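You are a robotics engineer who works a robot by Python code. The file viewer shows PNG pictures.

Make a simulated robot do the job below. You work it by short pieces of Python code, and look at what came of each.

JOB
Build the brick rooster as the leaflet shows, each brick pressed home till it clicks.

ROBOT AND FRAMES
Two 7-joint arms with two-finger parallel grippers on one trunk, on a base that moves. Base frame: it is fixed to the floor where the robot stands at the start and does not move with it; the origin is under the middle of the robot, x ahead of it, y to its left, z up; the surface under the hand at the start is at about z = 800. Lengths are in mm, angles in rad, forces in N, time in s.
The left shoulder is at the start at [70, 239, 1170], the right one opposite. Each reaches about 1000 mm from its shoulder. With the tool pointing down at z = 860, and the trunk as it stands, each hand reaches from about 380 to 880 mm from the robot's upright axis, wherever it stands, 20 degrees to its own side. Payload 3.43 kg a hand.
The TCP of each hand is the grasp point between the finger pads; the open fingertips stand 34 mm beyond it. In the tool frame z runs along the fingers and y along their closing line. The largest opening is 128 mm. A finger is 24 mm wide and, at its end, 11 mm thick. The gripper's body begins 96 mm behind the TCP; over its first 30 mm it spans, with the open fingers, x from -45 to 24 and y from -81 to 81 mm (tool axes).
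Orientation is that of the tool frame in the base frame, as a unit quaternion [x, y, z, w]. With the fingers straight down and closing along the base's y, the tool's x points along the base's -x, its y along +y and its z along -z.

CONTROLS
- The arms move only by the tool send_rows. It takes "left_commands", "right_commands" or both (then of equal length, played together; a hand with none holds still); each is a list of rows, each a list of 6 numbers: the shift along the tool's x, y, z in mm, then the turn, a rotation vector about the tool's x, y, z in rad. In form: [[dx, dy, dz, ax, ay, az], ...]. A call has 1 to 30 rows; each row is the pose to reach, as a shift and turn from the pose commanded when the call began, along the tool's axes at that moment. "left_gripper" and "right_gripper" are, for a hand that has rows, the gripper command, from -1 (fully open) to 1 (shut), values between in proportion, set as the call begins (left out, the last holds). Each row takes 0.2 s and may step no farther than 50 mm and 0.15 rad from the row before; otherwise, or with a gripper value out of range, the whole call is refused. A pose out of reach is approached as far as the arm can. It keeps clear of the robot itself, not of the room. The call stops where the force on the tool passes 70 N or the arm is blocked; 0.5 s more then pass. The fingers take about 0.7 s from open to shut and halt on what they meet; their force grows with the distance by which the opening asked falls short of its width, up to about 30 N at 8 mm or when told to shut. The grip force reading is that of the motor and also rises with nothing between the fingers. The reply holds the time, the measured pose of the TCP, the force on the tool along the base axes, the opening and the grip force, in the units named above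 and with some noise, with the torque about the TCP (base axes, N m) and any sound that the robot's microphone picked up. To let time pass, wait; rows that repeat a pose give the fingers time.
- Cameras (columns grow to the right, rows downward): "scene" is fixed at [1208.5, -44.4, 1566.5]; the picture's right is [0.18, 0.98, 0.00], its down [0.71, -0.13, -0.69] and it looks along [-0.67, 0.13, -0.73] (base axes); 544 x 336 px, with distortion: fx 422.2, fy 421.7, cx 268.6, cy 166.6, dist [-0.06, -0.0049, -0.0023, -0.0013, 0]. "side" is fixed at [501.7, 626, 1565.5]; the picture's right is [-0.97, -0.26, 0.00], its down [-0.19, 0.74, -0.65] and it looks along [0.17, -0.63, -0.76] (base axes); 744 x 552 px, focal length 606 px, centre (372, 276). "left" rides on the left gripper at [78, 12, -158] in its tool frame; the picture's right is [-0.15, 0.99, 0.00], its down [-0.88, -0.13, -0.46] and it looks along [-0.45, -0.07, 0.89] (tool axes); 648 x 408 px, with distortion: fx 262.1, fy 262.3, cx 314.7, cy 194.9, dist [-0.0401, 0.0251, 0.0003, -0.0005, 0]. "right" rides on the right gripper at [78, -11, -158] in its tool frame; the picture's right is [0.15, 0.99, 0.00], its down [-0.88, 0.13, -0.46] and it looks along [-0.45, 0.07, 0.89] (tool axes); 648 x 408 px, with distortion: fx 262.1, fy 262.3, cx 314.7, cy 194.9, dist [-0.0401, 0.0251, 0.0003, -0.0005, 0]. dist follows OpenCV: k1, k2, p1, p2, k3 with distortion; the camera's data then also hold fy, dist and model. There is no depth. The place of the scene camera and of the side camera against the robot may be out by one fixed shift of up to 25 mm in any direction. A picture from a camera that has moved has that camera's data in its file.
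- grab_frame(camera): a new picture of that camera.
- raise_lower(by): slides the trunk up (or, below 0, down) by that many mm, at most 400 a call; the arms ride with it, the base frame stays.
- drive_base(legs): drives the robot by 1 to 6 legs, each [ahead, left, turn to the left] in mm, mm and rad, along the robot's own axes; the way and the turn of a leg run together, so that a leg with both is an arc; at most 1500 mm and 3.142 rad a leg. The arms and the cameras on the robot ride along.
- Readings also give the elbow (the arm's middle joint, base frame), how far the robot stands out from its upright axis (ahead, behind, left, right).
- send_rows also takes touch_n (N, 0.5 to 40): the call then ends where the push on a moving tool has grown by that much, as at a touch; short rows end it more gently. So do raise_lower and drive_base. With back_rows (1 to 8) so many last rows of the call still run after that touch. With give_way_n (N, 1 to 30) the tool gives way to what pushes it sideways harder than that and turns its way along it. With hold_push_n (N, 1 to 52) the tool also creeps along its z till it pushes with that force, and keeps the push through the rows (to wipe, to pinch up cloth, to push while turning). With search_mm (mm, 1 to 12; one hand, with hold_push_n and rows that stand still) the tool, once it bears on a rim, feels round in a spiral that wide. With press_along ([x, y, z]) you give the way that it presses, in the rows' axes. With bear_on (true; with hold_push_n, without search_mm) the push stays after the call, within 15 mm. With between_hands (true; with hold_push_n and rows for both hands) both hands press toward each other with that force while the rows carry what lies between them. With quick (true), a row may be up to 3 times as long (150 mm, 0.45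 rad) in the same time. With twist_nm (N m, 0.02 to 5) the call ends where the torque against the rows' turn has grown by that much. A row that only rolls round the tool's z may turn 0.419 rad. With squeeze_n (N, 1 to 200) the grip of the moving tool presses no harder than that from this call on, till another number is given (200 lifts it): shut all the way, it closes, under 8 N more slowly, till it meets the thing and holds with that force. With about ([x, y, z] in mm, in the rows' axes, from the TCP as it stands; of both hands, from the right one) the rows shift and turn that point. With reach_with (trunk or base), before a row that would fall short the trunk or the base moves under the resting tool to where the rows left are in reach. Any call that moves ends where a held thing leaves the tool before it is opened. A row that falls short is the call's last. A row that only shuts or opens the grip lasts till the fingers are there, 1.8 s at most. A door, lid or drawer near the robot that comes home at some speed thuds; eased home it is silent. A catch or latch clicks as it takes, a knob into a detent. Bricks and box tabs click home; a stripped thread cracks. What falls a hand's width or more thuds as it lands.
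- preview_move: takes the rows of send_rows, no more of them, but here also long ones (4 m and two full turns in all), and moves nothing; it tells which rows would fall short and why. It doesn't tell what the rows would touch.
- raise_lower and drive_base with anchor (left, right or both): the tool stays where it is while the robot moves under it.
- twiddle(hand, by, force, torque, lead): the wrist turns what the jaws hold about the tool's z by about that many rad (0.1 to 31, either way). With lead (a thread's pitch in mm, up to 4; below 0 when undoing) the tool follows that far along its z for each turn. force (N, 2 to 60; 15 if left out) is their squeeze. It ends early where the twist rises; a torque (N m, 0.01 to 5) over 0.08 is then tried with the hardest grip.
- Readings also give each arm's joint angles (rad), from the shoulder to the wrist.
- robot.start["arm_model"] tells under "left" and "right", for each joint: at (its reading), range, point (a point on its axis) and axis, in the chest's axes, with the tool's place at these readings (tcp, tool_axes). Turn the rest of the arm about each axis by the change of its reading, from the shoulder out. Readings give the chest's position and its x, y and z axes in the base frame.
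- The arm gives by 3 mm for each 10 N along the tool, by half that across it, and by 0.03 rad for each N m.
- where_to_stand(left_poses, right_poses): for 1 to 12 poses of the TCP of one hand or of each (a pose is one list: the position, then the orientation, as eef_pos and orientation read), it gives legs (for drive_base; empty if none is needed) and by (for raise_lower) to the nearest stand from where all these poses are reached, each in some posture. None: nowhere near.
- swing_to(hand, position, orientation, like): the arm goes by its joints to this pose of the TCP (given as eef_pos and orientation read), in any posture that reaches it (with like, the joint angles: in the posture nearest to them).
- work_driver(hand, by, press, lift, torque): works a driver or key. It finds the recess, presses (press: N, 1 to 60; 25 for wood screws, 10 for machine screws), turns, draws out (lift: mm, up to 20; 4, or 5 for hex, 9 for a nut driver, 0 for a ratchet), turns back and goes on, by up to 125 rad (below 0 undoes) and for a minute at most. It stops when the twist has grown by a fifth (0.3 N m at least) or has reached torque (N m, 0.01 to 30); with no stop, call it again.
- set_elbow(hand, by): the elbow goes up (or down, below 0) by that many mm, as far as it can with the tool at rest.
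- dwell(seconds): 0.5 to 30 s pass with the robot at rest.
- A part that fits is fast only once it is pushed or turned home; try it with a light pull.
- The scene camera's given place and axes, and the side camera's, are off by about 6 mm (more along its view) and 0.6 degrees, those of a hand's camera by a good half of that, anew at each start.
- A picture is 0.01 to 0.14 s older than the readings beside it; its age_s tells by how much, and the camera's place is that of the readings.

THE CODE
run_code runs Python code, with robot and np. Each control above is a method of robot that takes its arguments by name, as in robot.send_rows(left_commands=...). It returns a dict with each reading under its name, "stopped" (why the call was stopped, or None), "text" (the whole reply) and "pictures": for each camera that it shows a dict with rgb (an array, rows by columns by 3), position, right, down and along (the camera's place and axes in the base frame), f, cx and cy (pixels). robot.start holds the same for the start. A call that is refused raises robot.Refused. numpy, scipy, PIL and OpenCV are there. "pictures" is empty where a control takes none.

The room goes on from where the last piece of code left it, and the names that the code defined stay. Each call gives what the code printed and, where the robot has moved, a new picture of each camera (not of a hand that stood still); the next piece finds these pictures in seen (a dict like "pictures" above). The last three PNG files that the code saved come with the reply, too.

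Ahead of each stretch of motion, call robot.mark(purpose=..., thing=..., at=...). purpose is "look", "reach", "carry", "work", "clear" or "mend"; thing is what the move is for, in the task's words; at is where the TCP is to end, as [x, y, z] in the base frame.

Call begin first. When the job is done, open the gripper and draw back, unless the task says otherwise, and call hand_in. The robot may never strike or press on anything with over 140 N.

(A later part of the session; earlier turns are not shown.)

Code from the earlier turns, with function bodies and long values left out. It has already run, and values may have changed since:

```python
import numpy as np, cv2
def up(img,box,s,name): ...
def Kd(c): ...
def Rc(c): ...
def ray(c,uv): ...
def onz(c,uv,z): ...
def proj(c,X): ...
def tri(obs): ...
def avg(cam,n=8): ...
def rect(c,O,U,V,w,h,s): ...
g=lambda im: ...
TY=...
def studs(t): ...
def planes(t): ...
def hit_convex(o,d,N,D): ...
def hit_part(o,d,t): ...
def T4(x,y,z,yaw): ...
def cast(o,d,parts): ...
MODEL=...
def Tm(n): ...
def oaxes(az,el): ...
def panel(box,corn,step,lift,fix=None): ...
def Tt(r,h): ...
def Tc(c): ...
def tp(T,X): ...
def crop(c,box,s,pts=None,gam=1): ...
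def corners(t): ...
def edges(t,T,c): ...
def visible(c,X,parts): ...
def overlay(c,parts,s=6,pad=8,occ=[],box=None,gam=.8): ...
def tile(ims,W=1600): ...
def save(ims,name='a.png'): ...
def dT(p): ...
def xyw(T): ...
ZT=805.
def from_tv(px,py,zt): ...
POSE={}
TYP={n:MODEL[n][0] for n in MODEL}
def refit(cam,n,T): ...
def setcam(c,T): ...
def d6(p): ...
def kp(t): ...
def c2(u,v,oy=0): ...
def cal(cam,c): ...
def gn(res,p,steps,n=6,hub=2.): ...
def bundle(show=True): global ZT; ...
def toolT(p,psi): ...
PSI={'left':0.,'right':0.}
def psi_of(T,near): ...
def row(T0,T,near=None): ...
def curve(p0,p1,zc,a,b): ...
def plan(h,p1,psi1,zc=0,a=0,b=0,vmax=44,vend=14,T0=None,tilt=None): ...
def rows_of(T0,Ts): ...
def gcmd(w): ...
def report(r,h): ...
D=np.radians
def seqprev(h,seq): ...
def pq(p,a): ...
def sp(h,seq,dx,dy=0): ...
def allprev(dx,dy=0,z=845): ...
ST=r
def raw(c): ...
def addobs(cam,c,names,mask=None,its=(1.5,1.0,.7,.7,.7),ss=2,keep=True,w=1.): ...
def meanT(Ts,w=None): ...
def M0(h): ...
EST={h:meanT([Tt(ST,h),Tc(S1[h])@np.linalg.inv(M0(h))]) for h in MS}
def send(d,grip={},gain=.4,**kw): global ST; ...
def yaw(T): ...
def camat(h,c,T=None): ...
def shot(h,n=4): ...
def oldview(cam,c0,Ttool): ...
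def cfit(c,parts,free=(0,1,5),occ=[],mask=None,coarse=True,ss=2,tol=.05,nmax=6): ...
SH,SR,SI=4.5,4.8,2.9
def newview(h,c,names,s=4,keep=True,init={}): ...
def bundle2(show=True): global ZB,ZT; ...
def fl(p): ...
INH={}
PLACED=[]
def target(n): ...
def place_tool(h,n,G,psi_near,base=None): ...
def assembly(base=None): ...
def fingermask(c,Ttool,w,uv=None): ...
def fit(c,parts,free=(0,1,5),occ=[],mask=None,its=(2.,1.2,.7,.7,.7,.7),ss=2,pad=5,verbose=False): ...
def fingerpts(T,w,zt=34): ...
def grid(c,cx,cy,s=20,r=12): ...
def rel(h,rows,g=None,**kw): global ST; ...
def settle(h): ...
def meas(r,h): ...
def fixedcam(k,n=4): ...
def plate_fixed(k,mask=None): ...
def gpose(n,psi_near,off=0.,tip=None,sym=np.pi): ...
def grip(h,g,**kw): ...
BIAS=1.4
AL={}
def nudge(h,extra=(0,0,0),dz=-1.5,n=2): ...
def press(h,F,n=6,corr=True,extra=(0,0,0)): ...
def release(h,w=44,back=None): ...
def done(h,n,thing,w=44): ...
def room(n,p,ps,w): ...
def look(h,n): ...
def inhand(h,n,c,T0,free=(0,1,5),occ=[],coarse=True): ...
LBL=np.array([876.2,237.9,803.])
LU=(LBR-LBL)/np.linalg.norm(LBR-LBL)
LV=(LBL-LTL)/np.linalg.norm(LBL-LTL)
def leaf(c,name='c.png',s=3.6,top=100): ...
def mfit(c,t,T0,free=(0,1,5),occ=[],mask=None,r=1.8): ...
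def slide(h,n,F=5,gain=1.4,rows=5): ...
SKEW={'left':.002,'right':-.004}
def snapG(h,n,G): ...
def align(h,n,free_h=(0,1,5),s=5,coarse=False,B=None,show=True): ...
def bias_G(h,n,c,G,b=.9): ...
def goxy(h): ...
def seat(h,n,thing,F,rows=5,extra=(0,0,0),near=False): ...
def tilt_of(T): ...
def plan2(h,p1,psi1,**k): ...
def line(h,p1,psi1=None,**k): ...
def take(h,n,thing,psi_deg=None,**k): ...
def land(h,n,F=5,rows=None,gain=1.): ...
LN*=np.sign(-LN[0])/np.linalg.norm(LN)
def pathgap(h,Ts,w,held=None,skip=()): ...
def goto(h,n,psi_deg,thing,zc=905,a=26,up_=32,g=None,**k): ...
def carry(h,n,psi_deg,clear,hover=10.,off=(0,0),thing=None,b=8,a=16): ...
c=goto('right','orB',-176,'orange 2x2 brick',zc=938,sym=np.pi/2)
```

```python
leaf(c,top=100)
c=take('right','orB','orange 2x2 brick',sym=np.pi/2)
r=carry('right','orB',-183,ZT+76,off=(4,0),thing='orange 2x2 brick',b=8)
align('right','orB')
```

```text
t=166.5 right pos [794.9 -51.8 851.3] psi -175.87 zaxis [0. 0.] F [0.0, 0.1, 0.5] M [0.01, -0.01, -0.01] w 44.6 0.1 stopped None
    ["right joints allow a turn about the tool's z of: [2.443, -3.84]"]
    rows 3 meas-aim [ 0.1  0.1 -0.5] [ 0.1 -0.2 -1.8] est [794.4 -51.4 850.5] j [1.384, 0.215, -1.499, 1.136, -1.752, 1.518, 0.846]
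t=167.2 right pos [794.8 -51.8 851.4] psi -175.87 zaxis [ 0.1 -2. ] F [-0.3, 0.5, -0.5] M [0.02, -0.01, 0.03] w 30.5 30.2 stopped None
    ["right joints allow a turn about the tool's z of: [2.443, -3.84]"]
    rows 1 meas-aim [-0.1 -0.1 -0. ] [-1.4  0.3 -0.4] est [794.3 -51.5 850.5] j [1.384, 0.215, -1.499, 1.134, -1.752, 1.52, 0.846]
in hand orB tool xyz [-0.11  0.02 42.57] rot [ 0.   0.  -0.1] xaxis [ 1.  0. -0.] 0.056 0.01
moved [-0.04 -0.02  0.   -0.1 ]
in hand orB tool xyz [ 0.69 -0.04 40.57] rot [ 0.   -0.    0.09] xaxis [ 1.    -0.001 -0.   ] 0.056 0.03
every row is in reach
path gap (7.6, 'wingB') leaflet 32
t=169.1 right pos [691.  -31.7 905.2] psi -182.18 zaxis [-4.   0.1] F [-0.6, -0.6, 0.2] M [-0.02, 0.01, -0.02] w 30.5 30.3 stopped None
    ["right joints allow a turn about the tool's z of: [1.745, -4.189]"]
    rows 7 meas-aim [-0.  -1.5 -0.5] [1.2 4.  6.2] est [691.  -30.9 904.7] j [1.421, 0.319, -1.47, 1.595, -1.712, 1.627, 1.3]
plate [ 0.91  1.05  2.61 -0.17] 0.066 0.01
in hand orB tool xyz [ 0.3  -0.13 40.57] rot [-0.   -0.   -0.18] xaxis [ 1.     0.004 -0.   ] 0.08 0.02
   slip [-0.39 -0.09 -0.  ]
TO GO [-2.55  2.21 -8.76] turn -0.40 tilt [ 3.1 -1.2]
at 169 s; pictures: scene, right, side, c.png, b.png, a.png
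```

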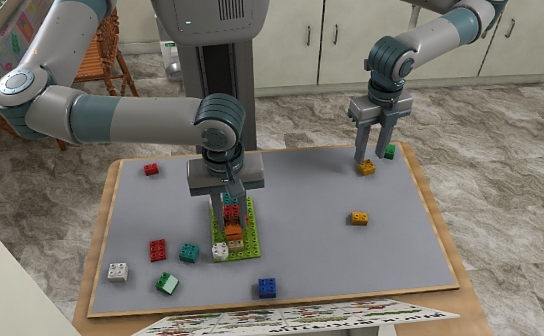

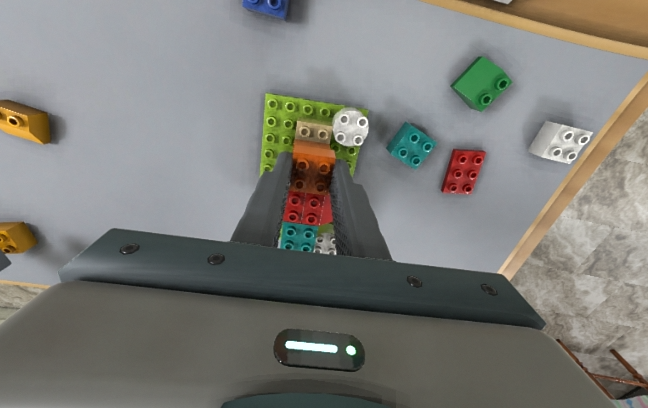

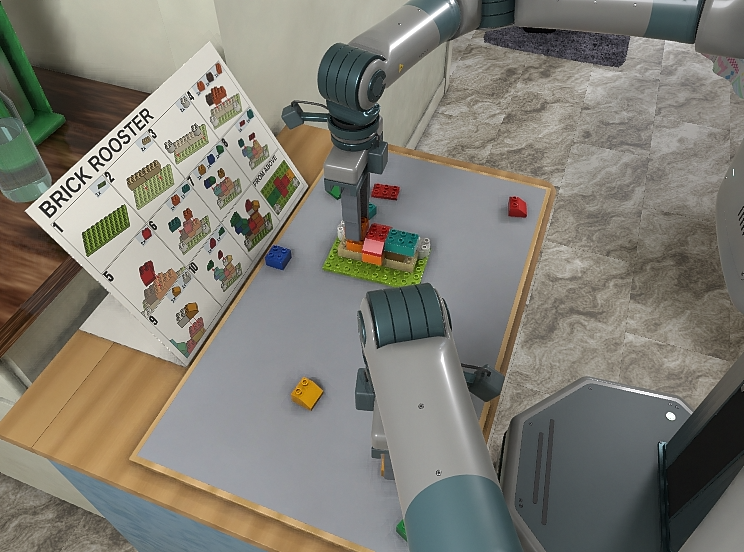

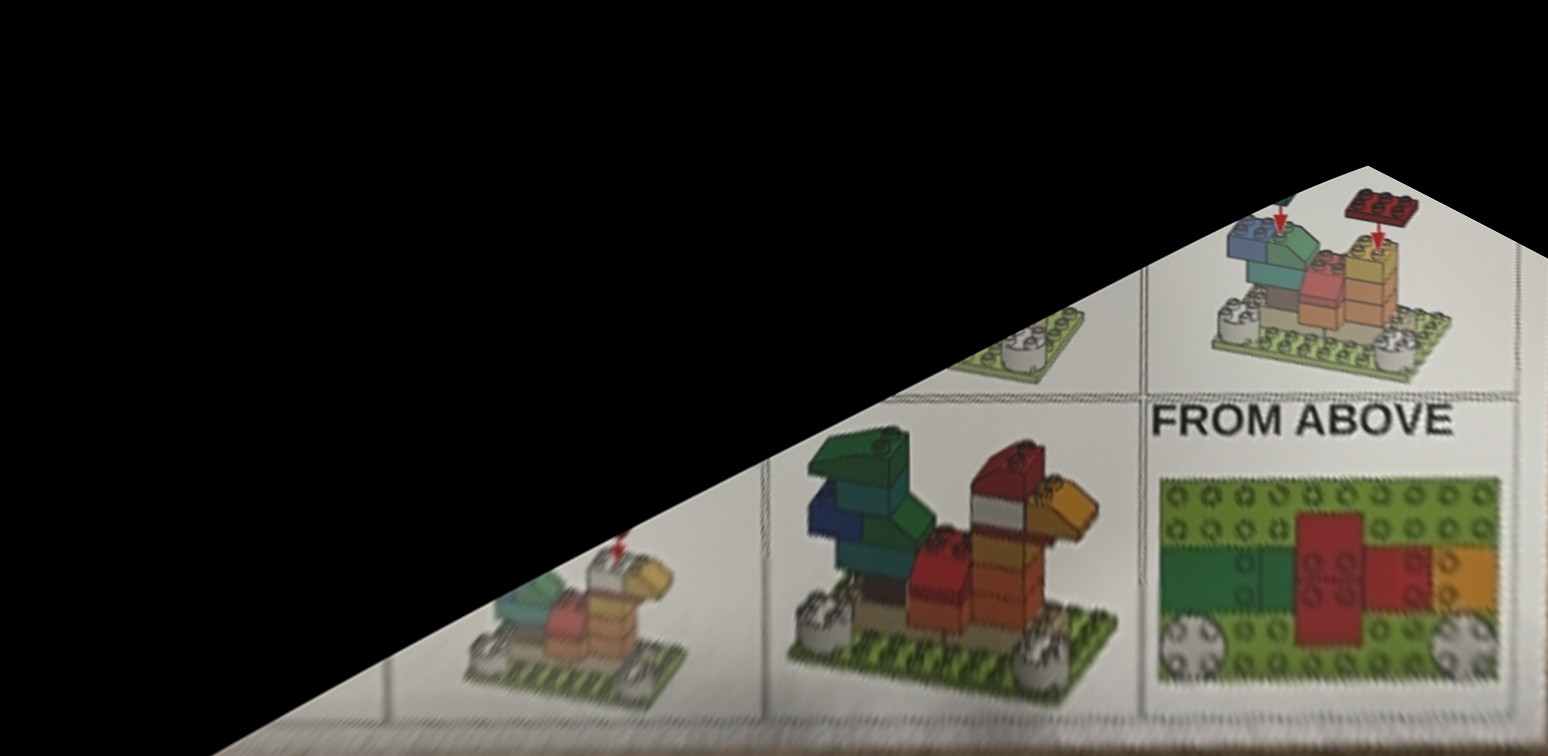

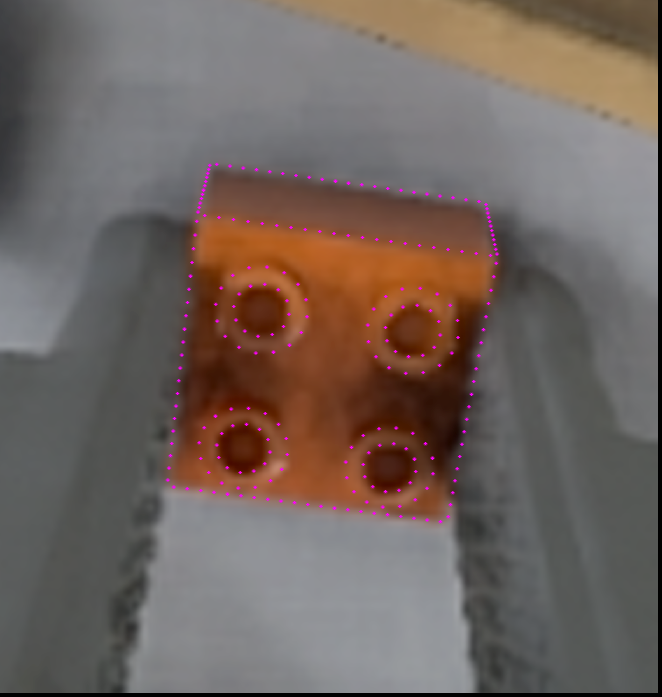

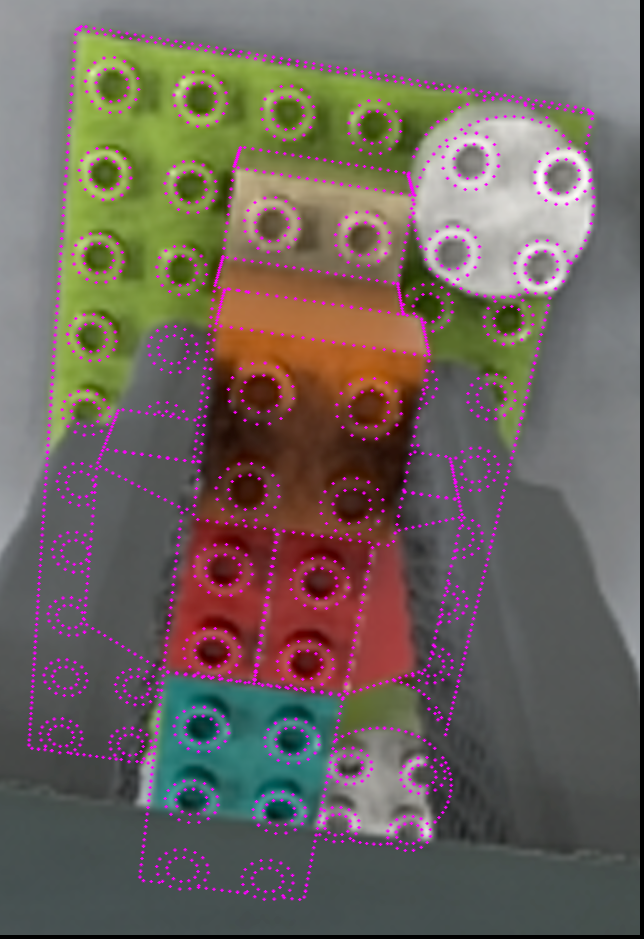

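```python
def seat(h,n,thing,F,rows=5,extra=(0,0,0),near=False,Fl=5):
    robot.mark(purpose='work',thing=thing,at=fl(EST[h][:3,3]+AL['go']))
    if near or np.linalg.norm(goxy(h))>3.6 or AL['go'][2]>-7.5 and np.linalg.norm(goxy(h))>1.5:
        AL['go'][:2]=goxy(h)[:2];nudge(h,extra,dz=min(0,AL['go'][2]+7.5));align(h,n,B=AL['B'],show=False)
        if np.linalg.norm(goxy(h))>2.2: print('STOP: still off');return False
    r=land(h,n,F=Fl);click='click' in r['text']
    if not click and np.linalg.norm(goxy(h))>.55 and AL['go'][2]<-2.5:
        if np.linalg.norm(goxy(h))>2: print('STOP: off after landing');return False
        AL['go'][:2]=goxy(h)[:2];r=slide(h,n,F=min(4,Fl),gain=1.3,rows=4);click='click' in r['text']
        if not click and np.linalg.norm(goxy(h))>.7 and AL['go'][2]<-2.5: print('STOP: off after slide');return False
    if not click: r=press(h,F,rows,corr=False);click='click' in r['text']
    align(h,n,B=AL['B']);print('CLICKED' if click else 'NO CLICK');return click
ok=seat('right','orB','orange 2x2 brick',20)
```

```text
t=170.3 right pos [688.  -29.3 899.4] psi -182.52 zaxis [-4.   2.1] F [0.3, -0.4, 5.7] M [0.03, 0.06, -0.02] w 30.5 30.0 stopped None
    ["right joints allow a turn about the tool's z of: [1.745, -4.189]"]
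    est [688.  -29.9 899.3] mean F [0.2, -0.03, 1.95]
plate [ 0.05 -0.31  2.66  0.  ] 0.067 0.02
in hand orB tool xyz [ 0.21 -0.17 40.57] rot [-0.   -0.   -0.28] xaxis [ 1.     0.006 -0.   ] 0.081 0.02
   slip [-0.09 -0.04 -0.  ]
TO GO [-0.24 -0.15 -3.34] turn 0.15 tilt [ 4.1 -2. ]
t=171.5 right pos [688.1 -29.2 899.3] psi -182.52 zaxis [-6.   0.1] F [-0.7, -2.5, 20.0] M [-0.02, 0.23, 0.02] w 30.5 29.9 stopped None
    ["right joints allow a turn about the tool's z of: [1.745, -4.189]"]
    est [687.7 -28.8 899.2] mean F [-0.25, -1.89, 16.62]
sank 0.1 of 3.3 no click
plate [-0.34  0.78  2.64 -0.02] 0.068 0.01
in hand orB tool xyz [ 0.19 -0.14 40.57] rot [ 0.    0.   -0.18] xaxis [ 1.     0.005 -0.   ] 0.082 0.03
   slip [-0.01  0.03  0.  ]
TO GO [-0.23 -0.15 -3.28] turn 0.12 tilt [ 6.7 -1.5]
NO CLICK
at 172 s; pictures: scene, right, side, a.png
```

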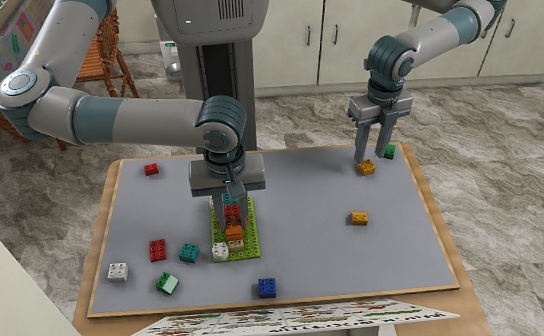

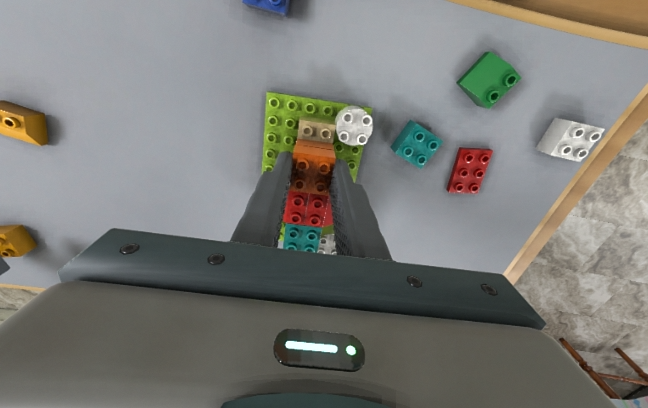

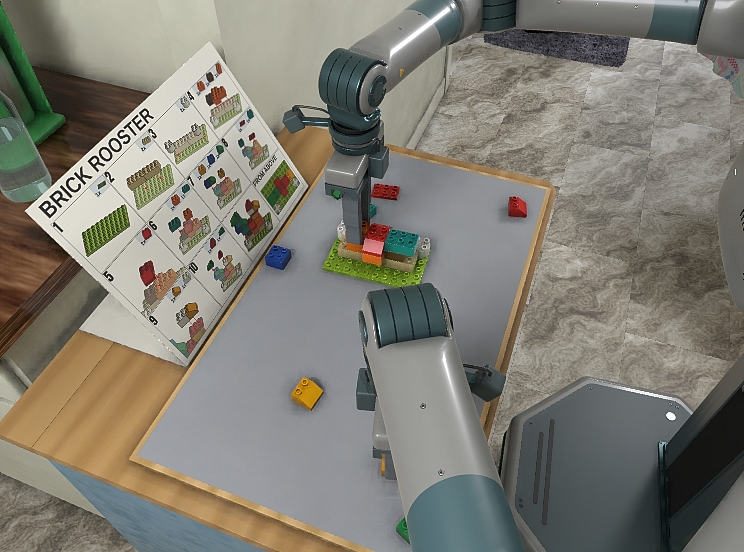

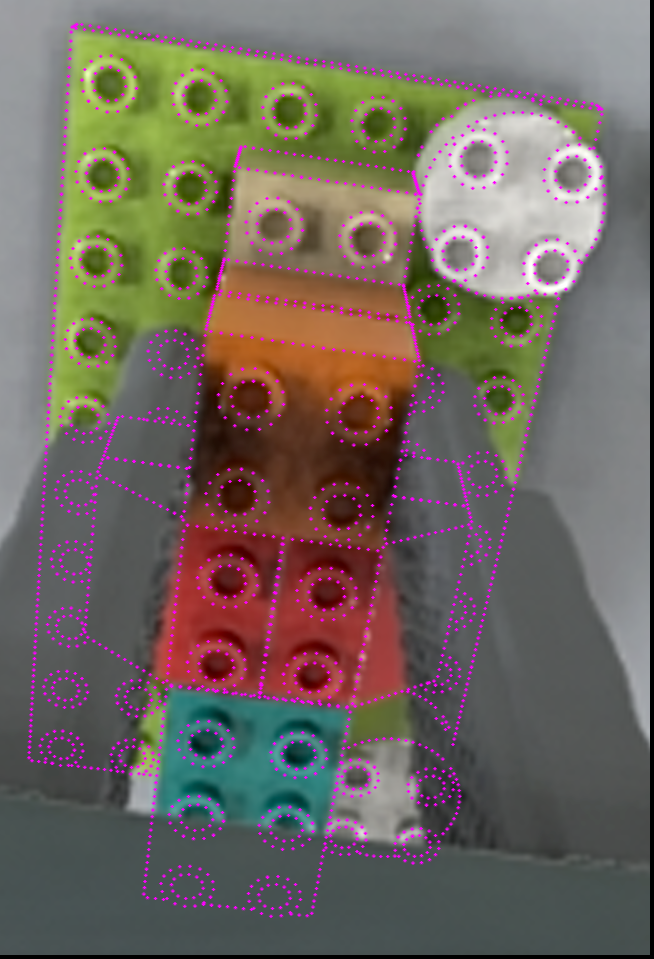

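```python
AL['go'][:2]=[-.9,-.1];AL['turn']=0
r=slide('right','orB',F=5,gain=1.3,rows=5)
```

```text
t=172.7 right pos [687.8 -29.1 899.4] psi -182.86 zaxis [-2.  0.] F [2.3, -0.1, 3.5] M [0.05, -0.01, 0.02] w 30.5 30.0 stopped None
    ["right joints allow a turn about the tool's z of: [1.745, -4.189]"]
    est [687.8 -29.5 899.6] mean F None
plate [ 0.11  0.03  3.   -0.16] 0.069 0.02
in hand orB tool xyz [ 0.19 -0.16 40.57] rot [ 0.    0.   -0.17] xaxis [ 1.     0.005 -0.   ] 0.084 0.03
   slip [-0.01 -0.02 -0.  ]
TO GO [-0.05 -0.25 -3.32] turn 0.21 tilt [ 3.4 -1. ]
at 173 s; pictures: scene, side
```

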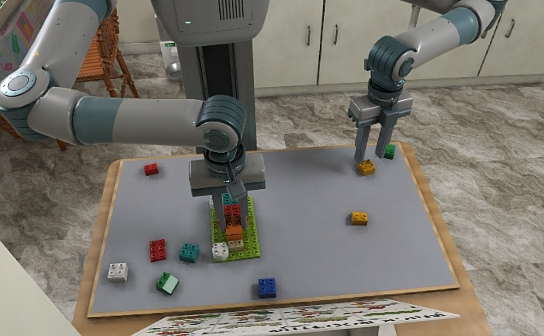

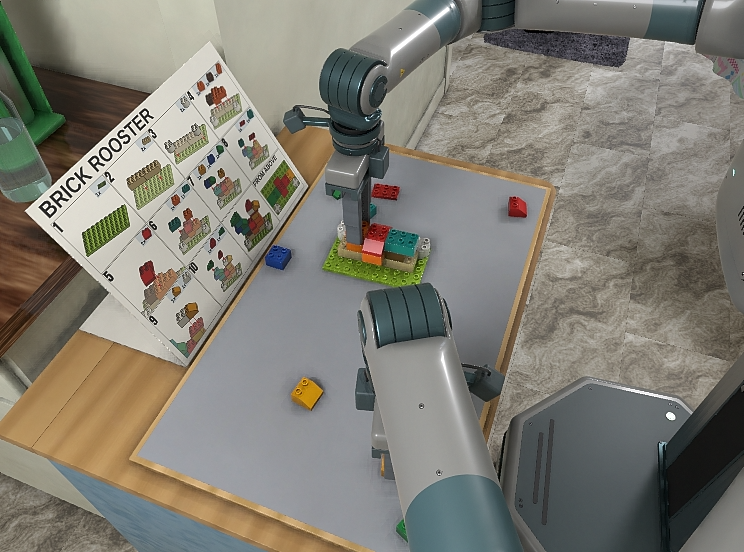

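```python
r=press('right',28,5,corr=False);align('right','orB',B=AL['B'])
```

```text
t=173.9 right pos [686.8 -29.8 894.4] psi -182.52 zaxis [ 0. -0.] F [-1.9, -2.7, 27.1] M [-0.1, 0.13, -0.05] w 30.5 29.9 stopped None
    ["right joints allow a turn about the tool's z of: [1.745, -4.189]", 'heard: click']
    est [686.8 -30.  894.7] mean F [-0.46, -1.27, 15.86]
sank 5.0 of 3.3 CLICK
plate [-0.15 -0.02  2.18 -0.21] 0.067 0.01
in hand orB tool xyz [ 0.2  -0.09 40.57] rot [ 0.   -0.   -0.07] xaxis [ 1.     0.003 -0.   ] 0.079 0.03
   slip [0.01 0.07 0.  ]
TO GO [0.61 0.3  0.81] turn -0.06 tilt [ 0.5 -0.6]
at 174 s; pictures: scene, right, side, a.png
```

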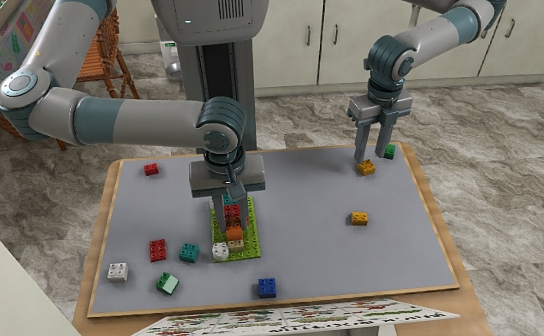

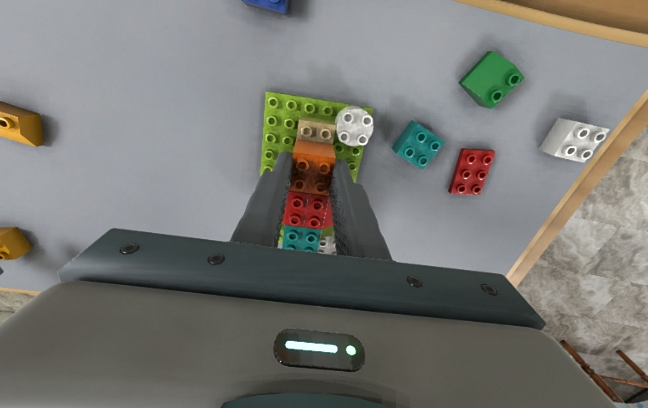

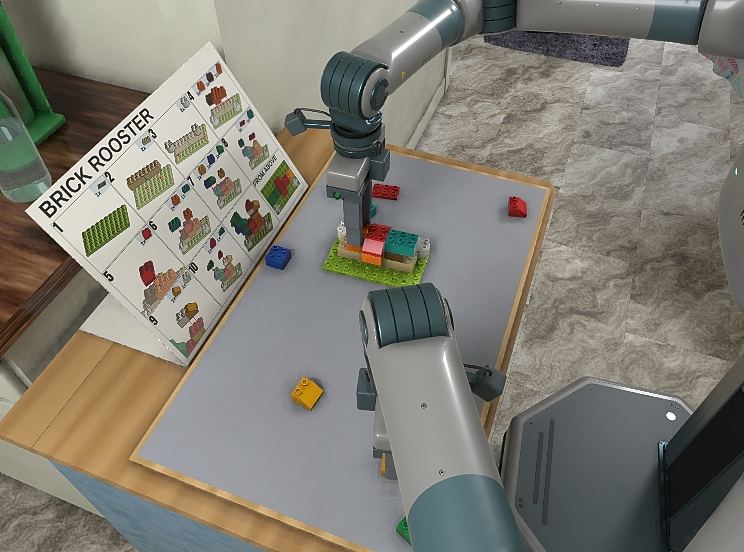

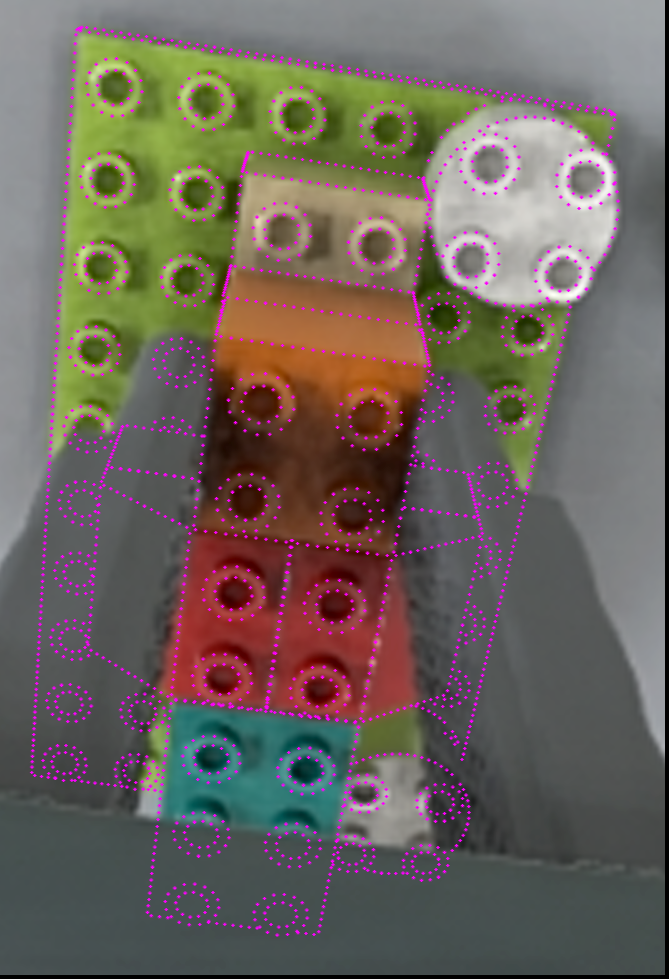

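```python
G0H={}
_bias_G=bias_G
def bias_G(h,n,c,G): G=_bias_G(h,n,c,G);G0H[h]=INH[h].copy();return G
def align(h,n,free_h=(0,1,5),s=5,coarse=False,B=None,show=True):
    c=shot(h);Th=EST[h]@INH[h];mask=fingermask(c,EST[h],31.)
    if B is None: B=POSE['base'].copy();B[2,3]=ZT+BIAS
    B,e,st=cfit(c,assembly(B),free=(0,1,2,5),occ=[(TYP[n],Th)],mask=mask,coarse=coarse,nmax=4,tol=.08);print('plate',xyw(B)-xyw(POSE['base']),round(e,3),round(st,2))
    T,G=inhand(h,n,c,Th,free=free_h,occ=assembly(B),coarse=False);sl=(G-G0H[h])[:3,3];print('   slip',sl.round(2));G=snapG(h,n,G)
    if np.linalg.norm(sl)<.9: G[:3,3]-=.6*sl
    p,ps=place_tool(h,n,G,PSI[h],B);X=(B@Tm(n))[:3,3];dz=.35*(ZT+1.7-B[2,3]);v=X-c['position'];X=X+v/v[2]*dz
    go=X-(EST[h]@G)[:3,3];print('TO GO',go.round(2),'turn %.2f'%np.degrees(ps-PSI[h]),'tilt',(T[:2,2]*1000).round(1))
    if show: save([overlay(c,assembly(B)+[(TYP[n],T)],s,4)])
    AL.update(c=c,B=B,G=G,go=go,turn=ps-PSI[h],T=T);INH[h]=G
done('right','orB','orange 2x2 brick',44)
c=goto('right','blue',-186,'blue 2x2 brick',zc=932,off=6)
```

```text
t=174.7 right pos [686.9 -29.8 894.4] psi -182.52 zaxis [-2.  0.] F [-0.8, -1.5, 6.8] M [-0.04, 0.0, -0.02] w 30.5 30.1 stopped None
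    ["right joints allow a turn about the tool's z of: [1.745, -4.189]"]
    est [686.9 -30.  894.7] mean F None
t=175.6 right pos [686.8 -29.7 894.6] psi -182.75 zaxis [-2. -2.] F [0.1, 0.0, -0.1] M [0.03, -0.02, -0.01] w 44.6 0.1 stopped None
    ["right joints allow a turn about the tool's z of: [1.745, -4.189]"]
    est [686.9 -30.  895.1] mean F [-0.12, -0.02, -0.58]
every row is in reach
path gap (11.4, 'orB') leaflet 39
path gap (99, '') leaflet 23
t=177.6 right pos [822.7  13.9 882.9] psi -186.54 zaxis [-6.   0.3] F [-0.2, -0.7, -0.4] M [0.0, -0.02, 0.0] w 44.6 0.0 stopped None
    ["right joints allow a turn about the tool's z of: [2.094, -3.84]"]
    rows 7 meas-aim [ 1.5 -0.4 -0.2] [1.5 3.8 0.8] est [822.3  14.3 882.8] j [1.436, 0.012, -1.477, 0.843, -1.73, 1.55, 0.941]
seen blue [-2.37  0.51  0.   -0.04] 0.059 0.01
at 178 s; pictures: scene, right, side, a.png
```

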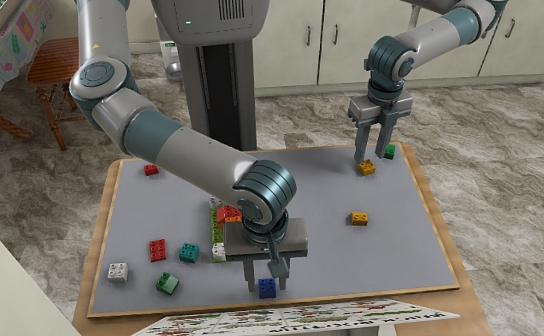

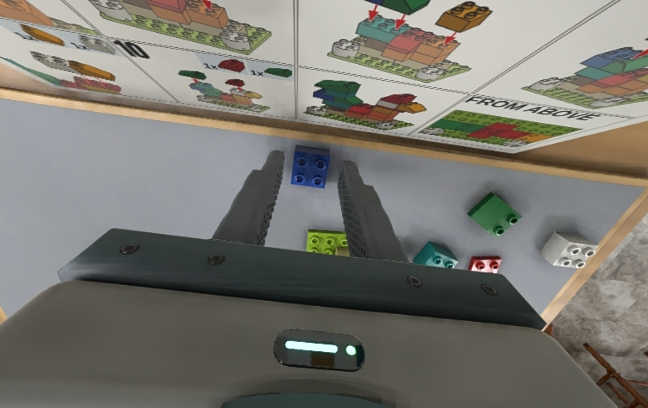

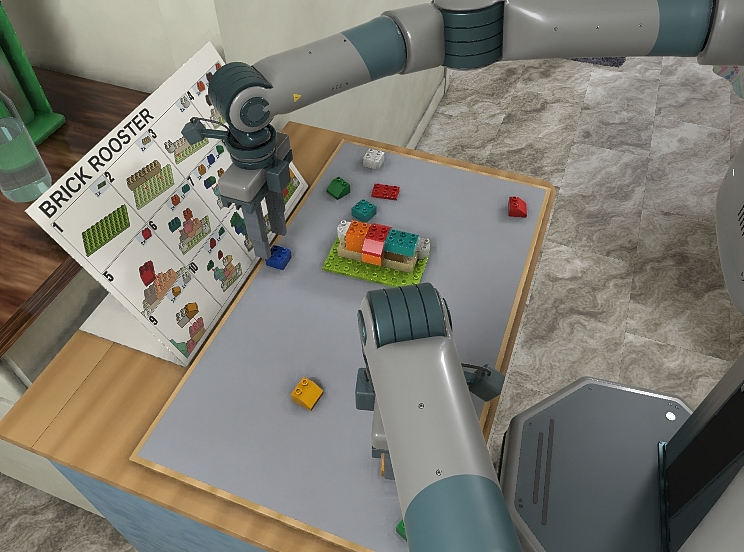

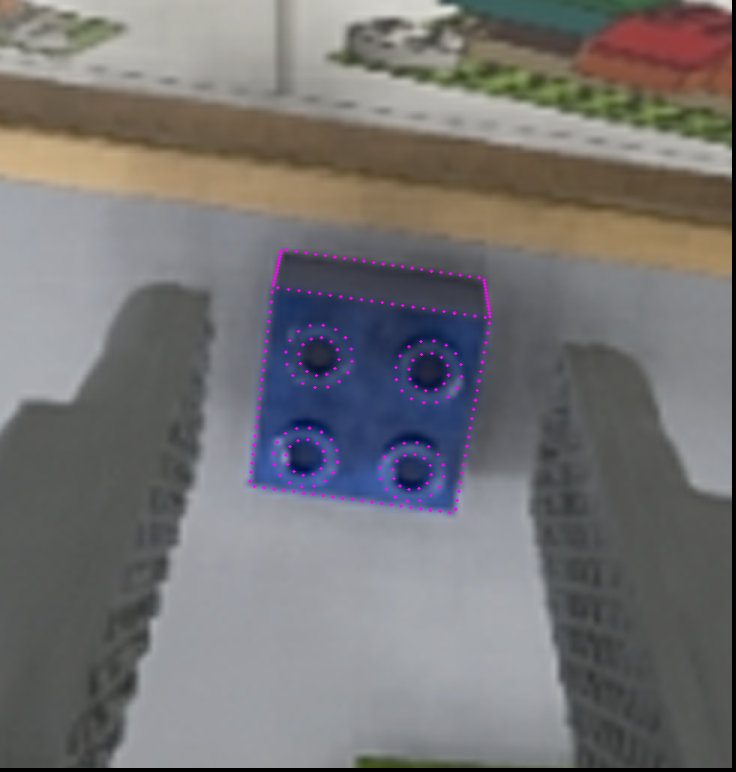

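```python
c=take('right','blue','blue 2x2 brick',off=6.5)
r=carry('right','blue',-183,ZT+96,hover=11,thing='blue 2x2 brick',b=8,a=20)
align('right','blue')
```

```text
t=178.7 right pos [820.   15.4 848.6] psi -186.65 zaxis [ 3.9 -2.2] F [-0.1, 0.4, -0.1] M [0.0, 0.0, 0.0] w 44.6 0.1 stopped None
    ["right joints allow a turn about the tool's z of: [2.094, -3.84]"]
    rows 3 meas-aim [ 0.5  0.  -2.1] [-2.2 -5.9  0.2] est [819.5  15.2 849.3] j [1.396, 0.009, -1.497, 0.84, -1.754, 1.501, 0.944]
t=179.7 right pos [819.6  15.8 848.8] psi -186.65 zaxis [4.2 3.8] F [-1.3, 0.0, 0.4] M [0.03, 0.0, 0.0] w 30.9 30.2 stopped None
    ["right joints allow a turn about the tool's z of: [2.094, -3.84]"]
    rows 1 meas-aim [ 0.2  0.9 -0.7] [ 5.4 -1.9  0.4] est [819.6  15.6 849. ] j [1.395, 0.012, -1.496, 0.845, -1.752, 1.499, 0.946]
in hand blue tool xyz [-7.48  0.02 41.01] rot [ 0.    0.   -0.21] xaxis [1.    0.004 0.003] 0.07 0.02
moved [-0.38  0.64  0.   -0.21]
in hand blue tool xyz [-6.52 -0.09 39.01] rot [ 0.    0.   -0.12] xaxis [1.    0.006 0.003] 0.071 0.02
every row is in reach
path gap (20.6, 'teal3') leaflet 25
t=182.2 right pos [597.1 -26.3 926.5] psi -182.86 zaxis [ 1.9 -4. ] F [-0.6, -0.5, -0.6] M [-0.02, 0.0, 0.01] w 30.9 30.3 stopped None
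    ["right joints allow a turn about the tool's z of: [1.396, -4.538]"]
    rows 10 meas-aim [-1.4  0.3  2.6] [-4.5 -0.  -4.2] est [597.1 -25.2 925.9] j [1.428, 0.354, -1.459, 1.913, -1.681, 1.677, 1.592]
plate [ 0.64 -0.46  1.83 -0.14] 0.062 0.01
in hand blue tool xyz [-6.57 -0.1  39.01] rot [ 0.    0.   -0.01] xaxis [1.    0.002 0.003] 0.058 0.01
   slip [-0.06 -0.01 -0.  ]
TO GO [  1.69  -0.45 -13.12] turn 0.00 tilt [1.2 4.4]
at 182 s; pictures: scene, right, side, b.png, a.png
```

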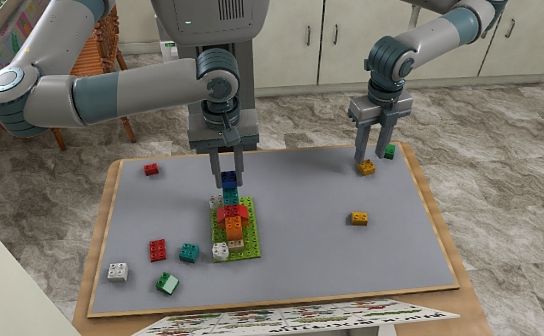

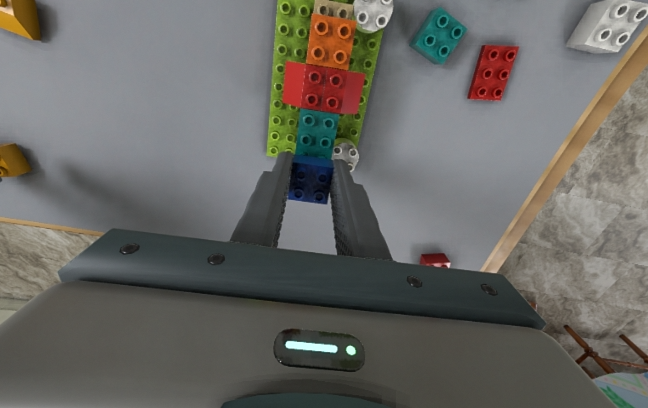

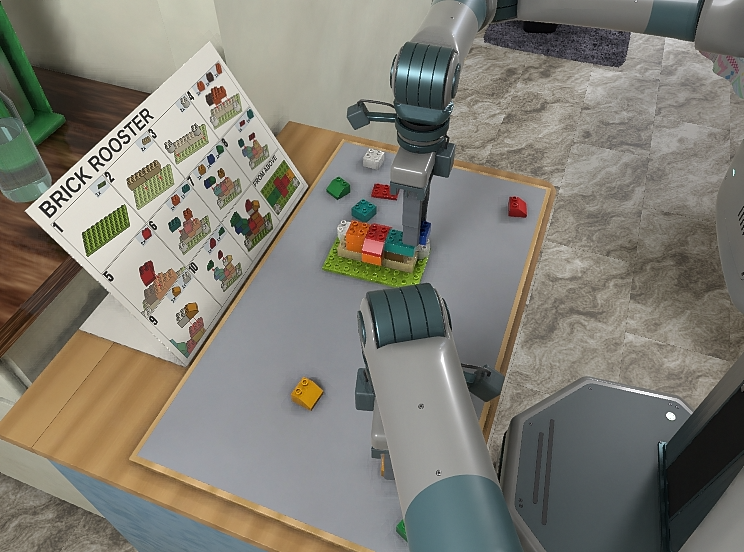

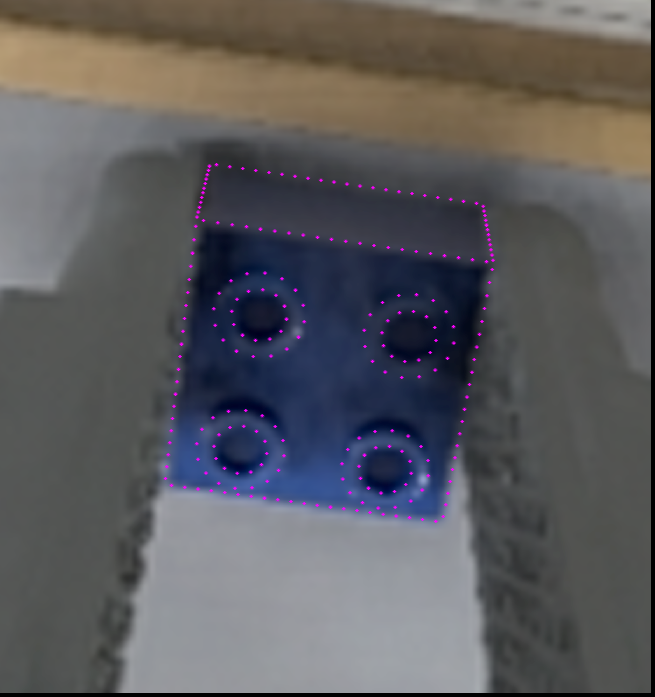

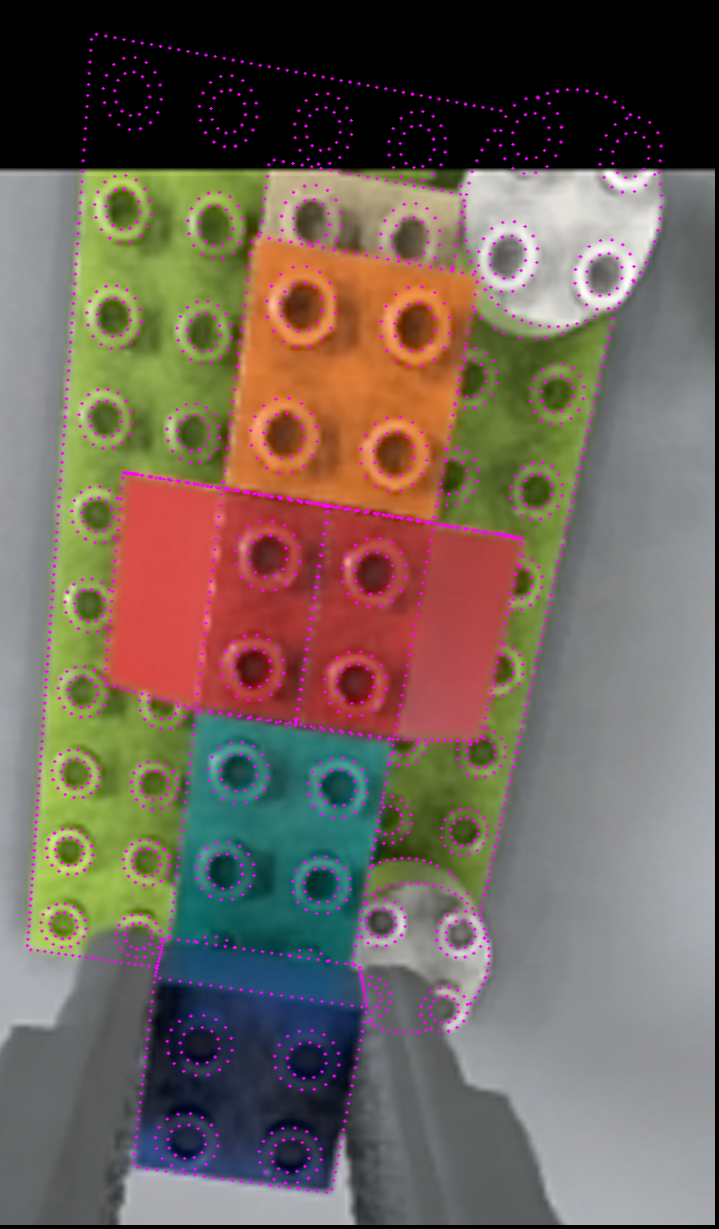

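```python
ok=seat('right','blue','blue 2x2 brick',13,Fl=4.5)
```

```text
t=183.9 right pos [598.5 -25.1 915. ] psi -182.86 zaxis [ 1.9 -4. ] F [0.4, 0.5, 2.9] M [-0.02, -0.01, 0.03] w 30.9 30.4 stopped None
    ["right joints allow a turn about the tool's z of: [1.396, -4.538]"]
    est [598.7 -24.9 915.1] mean F [0.16, -0.08, 0.2]
plate [ 0.53  0.28  1.28 -0.15] 0.062 0.0
in hand blue tool xyz [-6.57 -0.11 39.01] rot [-0.   -0.   -0.08] xaxis [1.    0.003 0.003] 0.06 0.01
   slip [-0.05 -0.02 -0.  ]
TO GO [ 0.06  0.04 -2.65] turn 0.02 tilt [0.6 5.6]
t=185.2 right pos [598.5 -23.9 912.5] psi -182.86 zaxis [ 5.9 -2.1] F [-0.2, -2.5, 12.4] M [-0.06, -0.09, 0.0] w 30.9 29.3 stopped None
    ["right joints allow a turn about the tool's z of: [1.396, -4.538]", 'heard: click']
    est [598.4 -24.3 912.6] mean F [0.02, -0.97, 7.52]
sank 2.4 of 2.7 CLICK
plate [ 0.49  1.07  2.26 -0.1 ] 0.061 0.02
in hand blue tool xyz [-6.57 -0.1  39.01] rot [ 0.   -0.   -0.04] xaxis [1.    0.002 0.003] 0.06 0.01
   slip [-0.06 -0.02 -0.  ]
TO GO [-0.01  0.04  0.41] turn 0.05 tilt [-2.7  3.6]
CLICKED
at 185 s; pictures: scene, right, side, a.png
```

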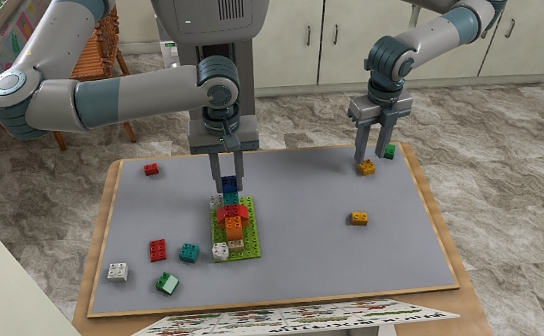

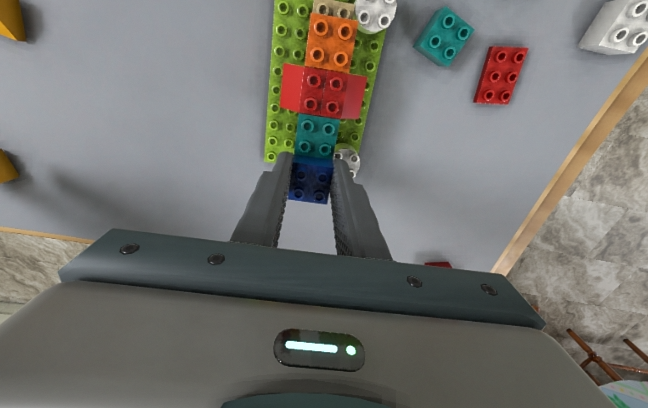

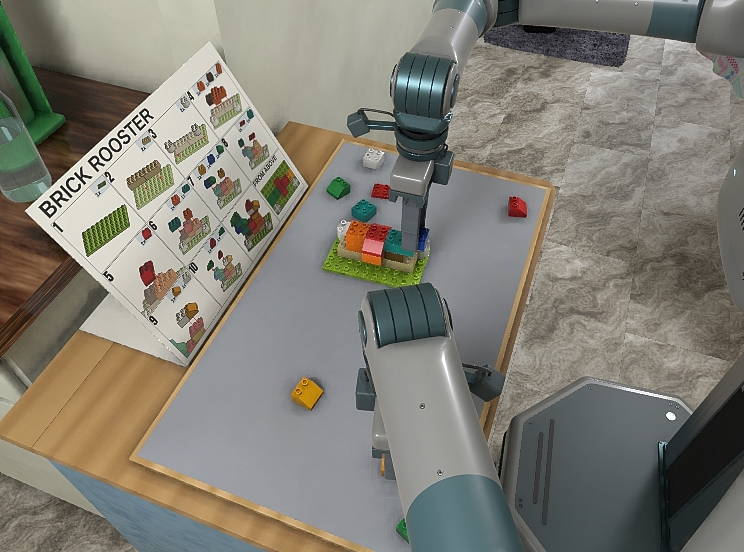

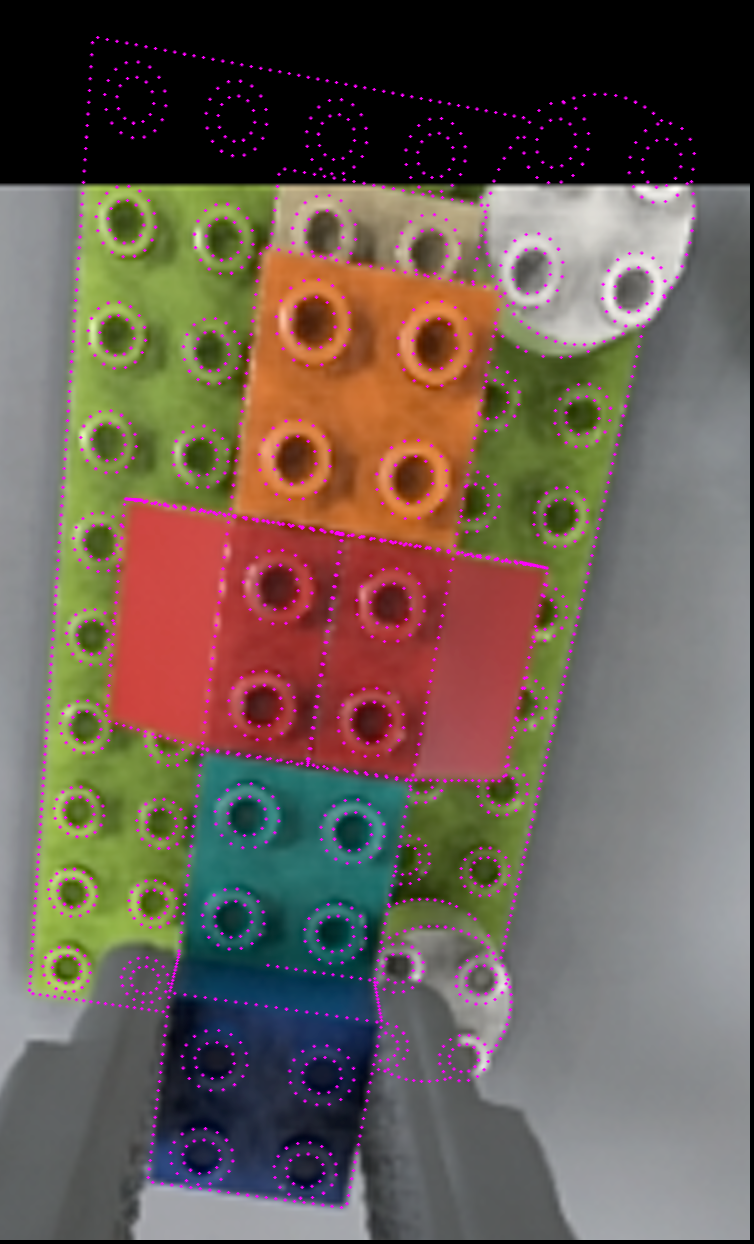

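```python
done('right','blue','blue 2x2 brick',44)
c=goto('right','gs2',-123,'green slope brick',zc=950,a=27,off=-.5)
print(room('gs2',*gpose('gs2',-123),45))
```

```text
t=185.9 right pos [598.7 -23.9 912.6] psi -182.75 zaxis [ 3.9 -4.1] F [0.0, -1.9, 1.5] M [0.03, -0.04, -0.02] w 30.9 29.7 stopped None
    ["right joints allow a turn about the tool's z of: [1.396, -4.538]"]
    est [598.4 -24.6 912.8] mean F None
t=186.4 right pos [598.4 -23.6 912.7] psi -182.75 zaxis [ 2. -2.] F [0.4, -0.2, 0.1] M [0.02, -0.02, -0.02] w 43.8 0.0 stopped None
    ["right joints allow a turn about the tool's z of: [1.396, -4.538]"]
    est [598.1 -24.3 912.9] mean F [0.03, -0.45, 0.45]
every row is in reach
path gap (8.4, 'blue') leaflet 46
path gap (99, '') leaflet 29
t=189.2 right pos [ 769.  -174.1  880.6] psi -123.69 zaxis [0. 0.] F [0.2, 0.2, 1.5] M [-0.01, 0.03, -0.04] w 43.8 0.1 stopped None
    ["right joints allow a turn about the tool's z of: [3.142, -2.793]"]
    rows 11 meas-aim [ 0.8 -0.8 -2.2] [ 1.6  0.5 -3.9] est [ 769.1 -174.5  880.9] j [1.41, 0.499, -1.48, 1.4, -1.716, 1.557, -0.091]
seen gs2 [-1.37 -0.09  0.    0.64] 0.044 0.01
[('teal2', 24.3)]
at 189 s; pictures: scene, right, side, a.png
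```

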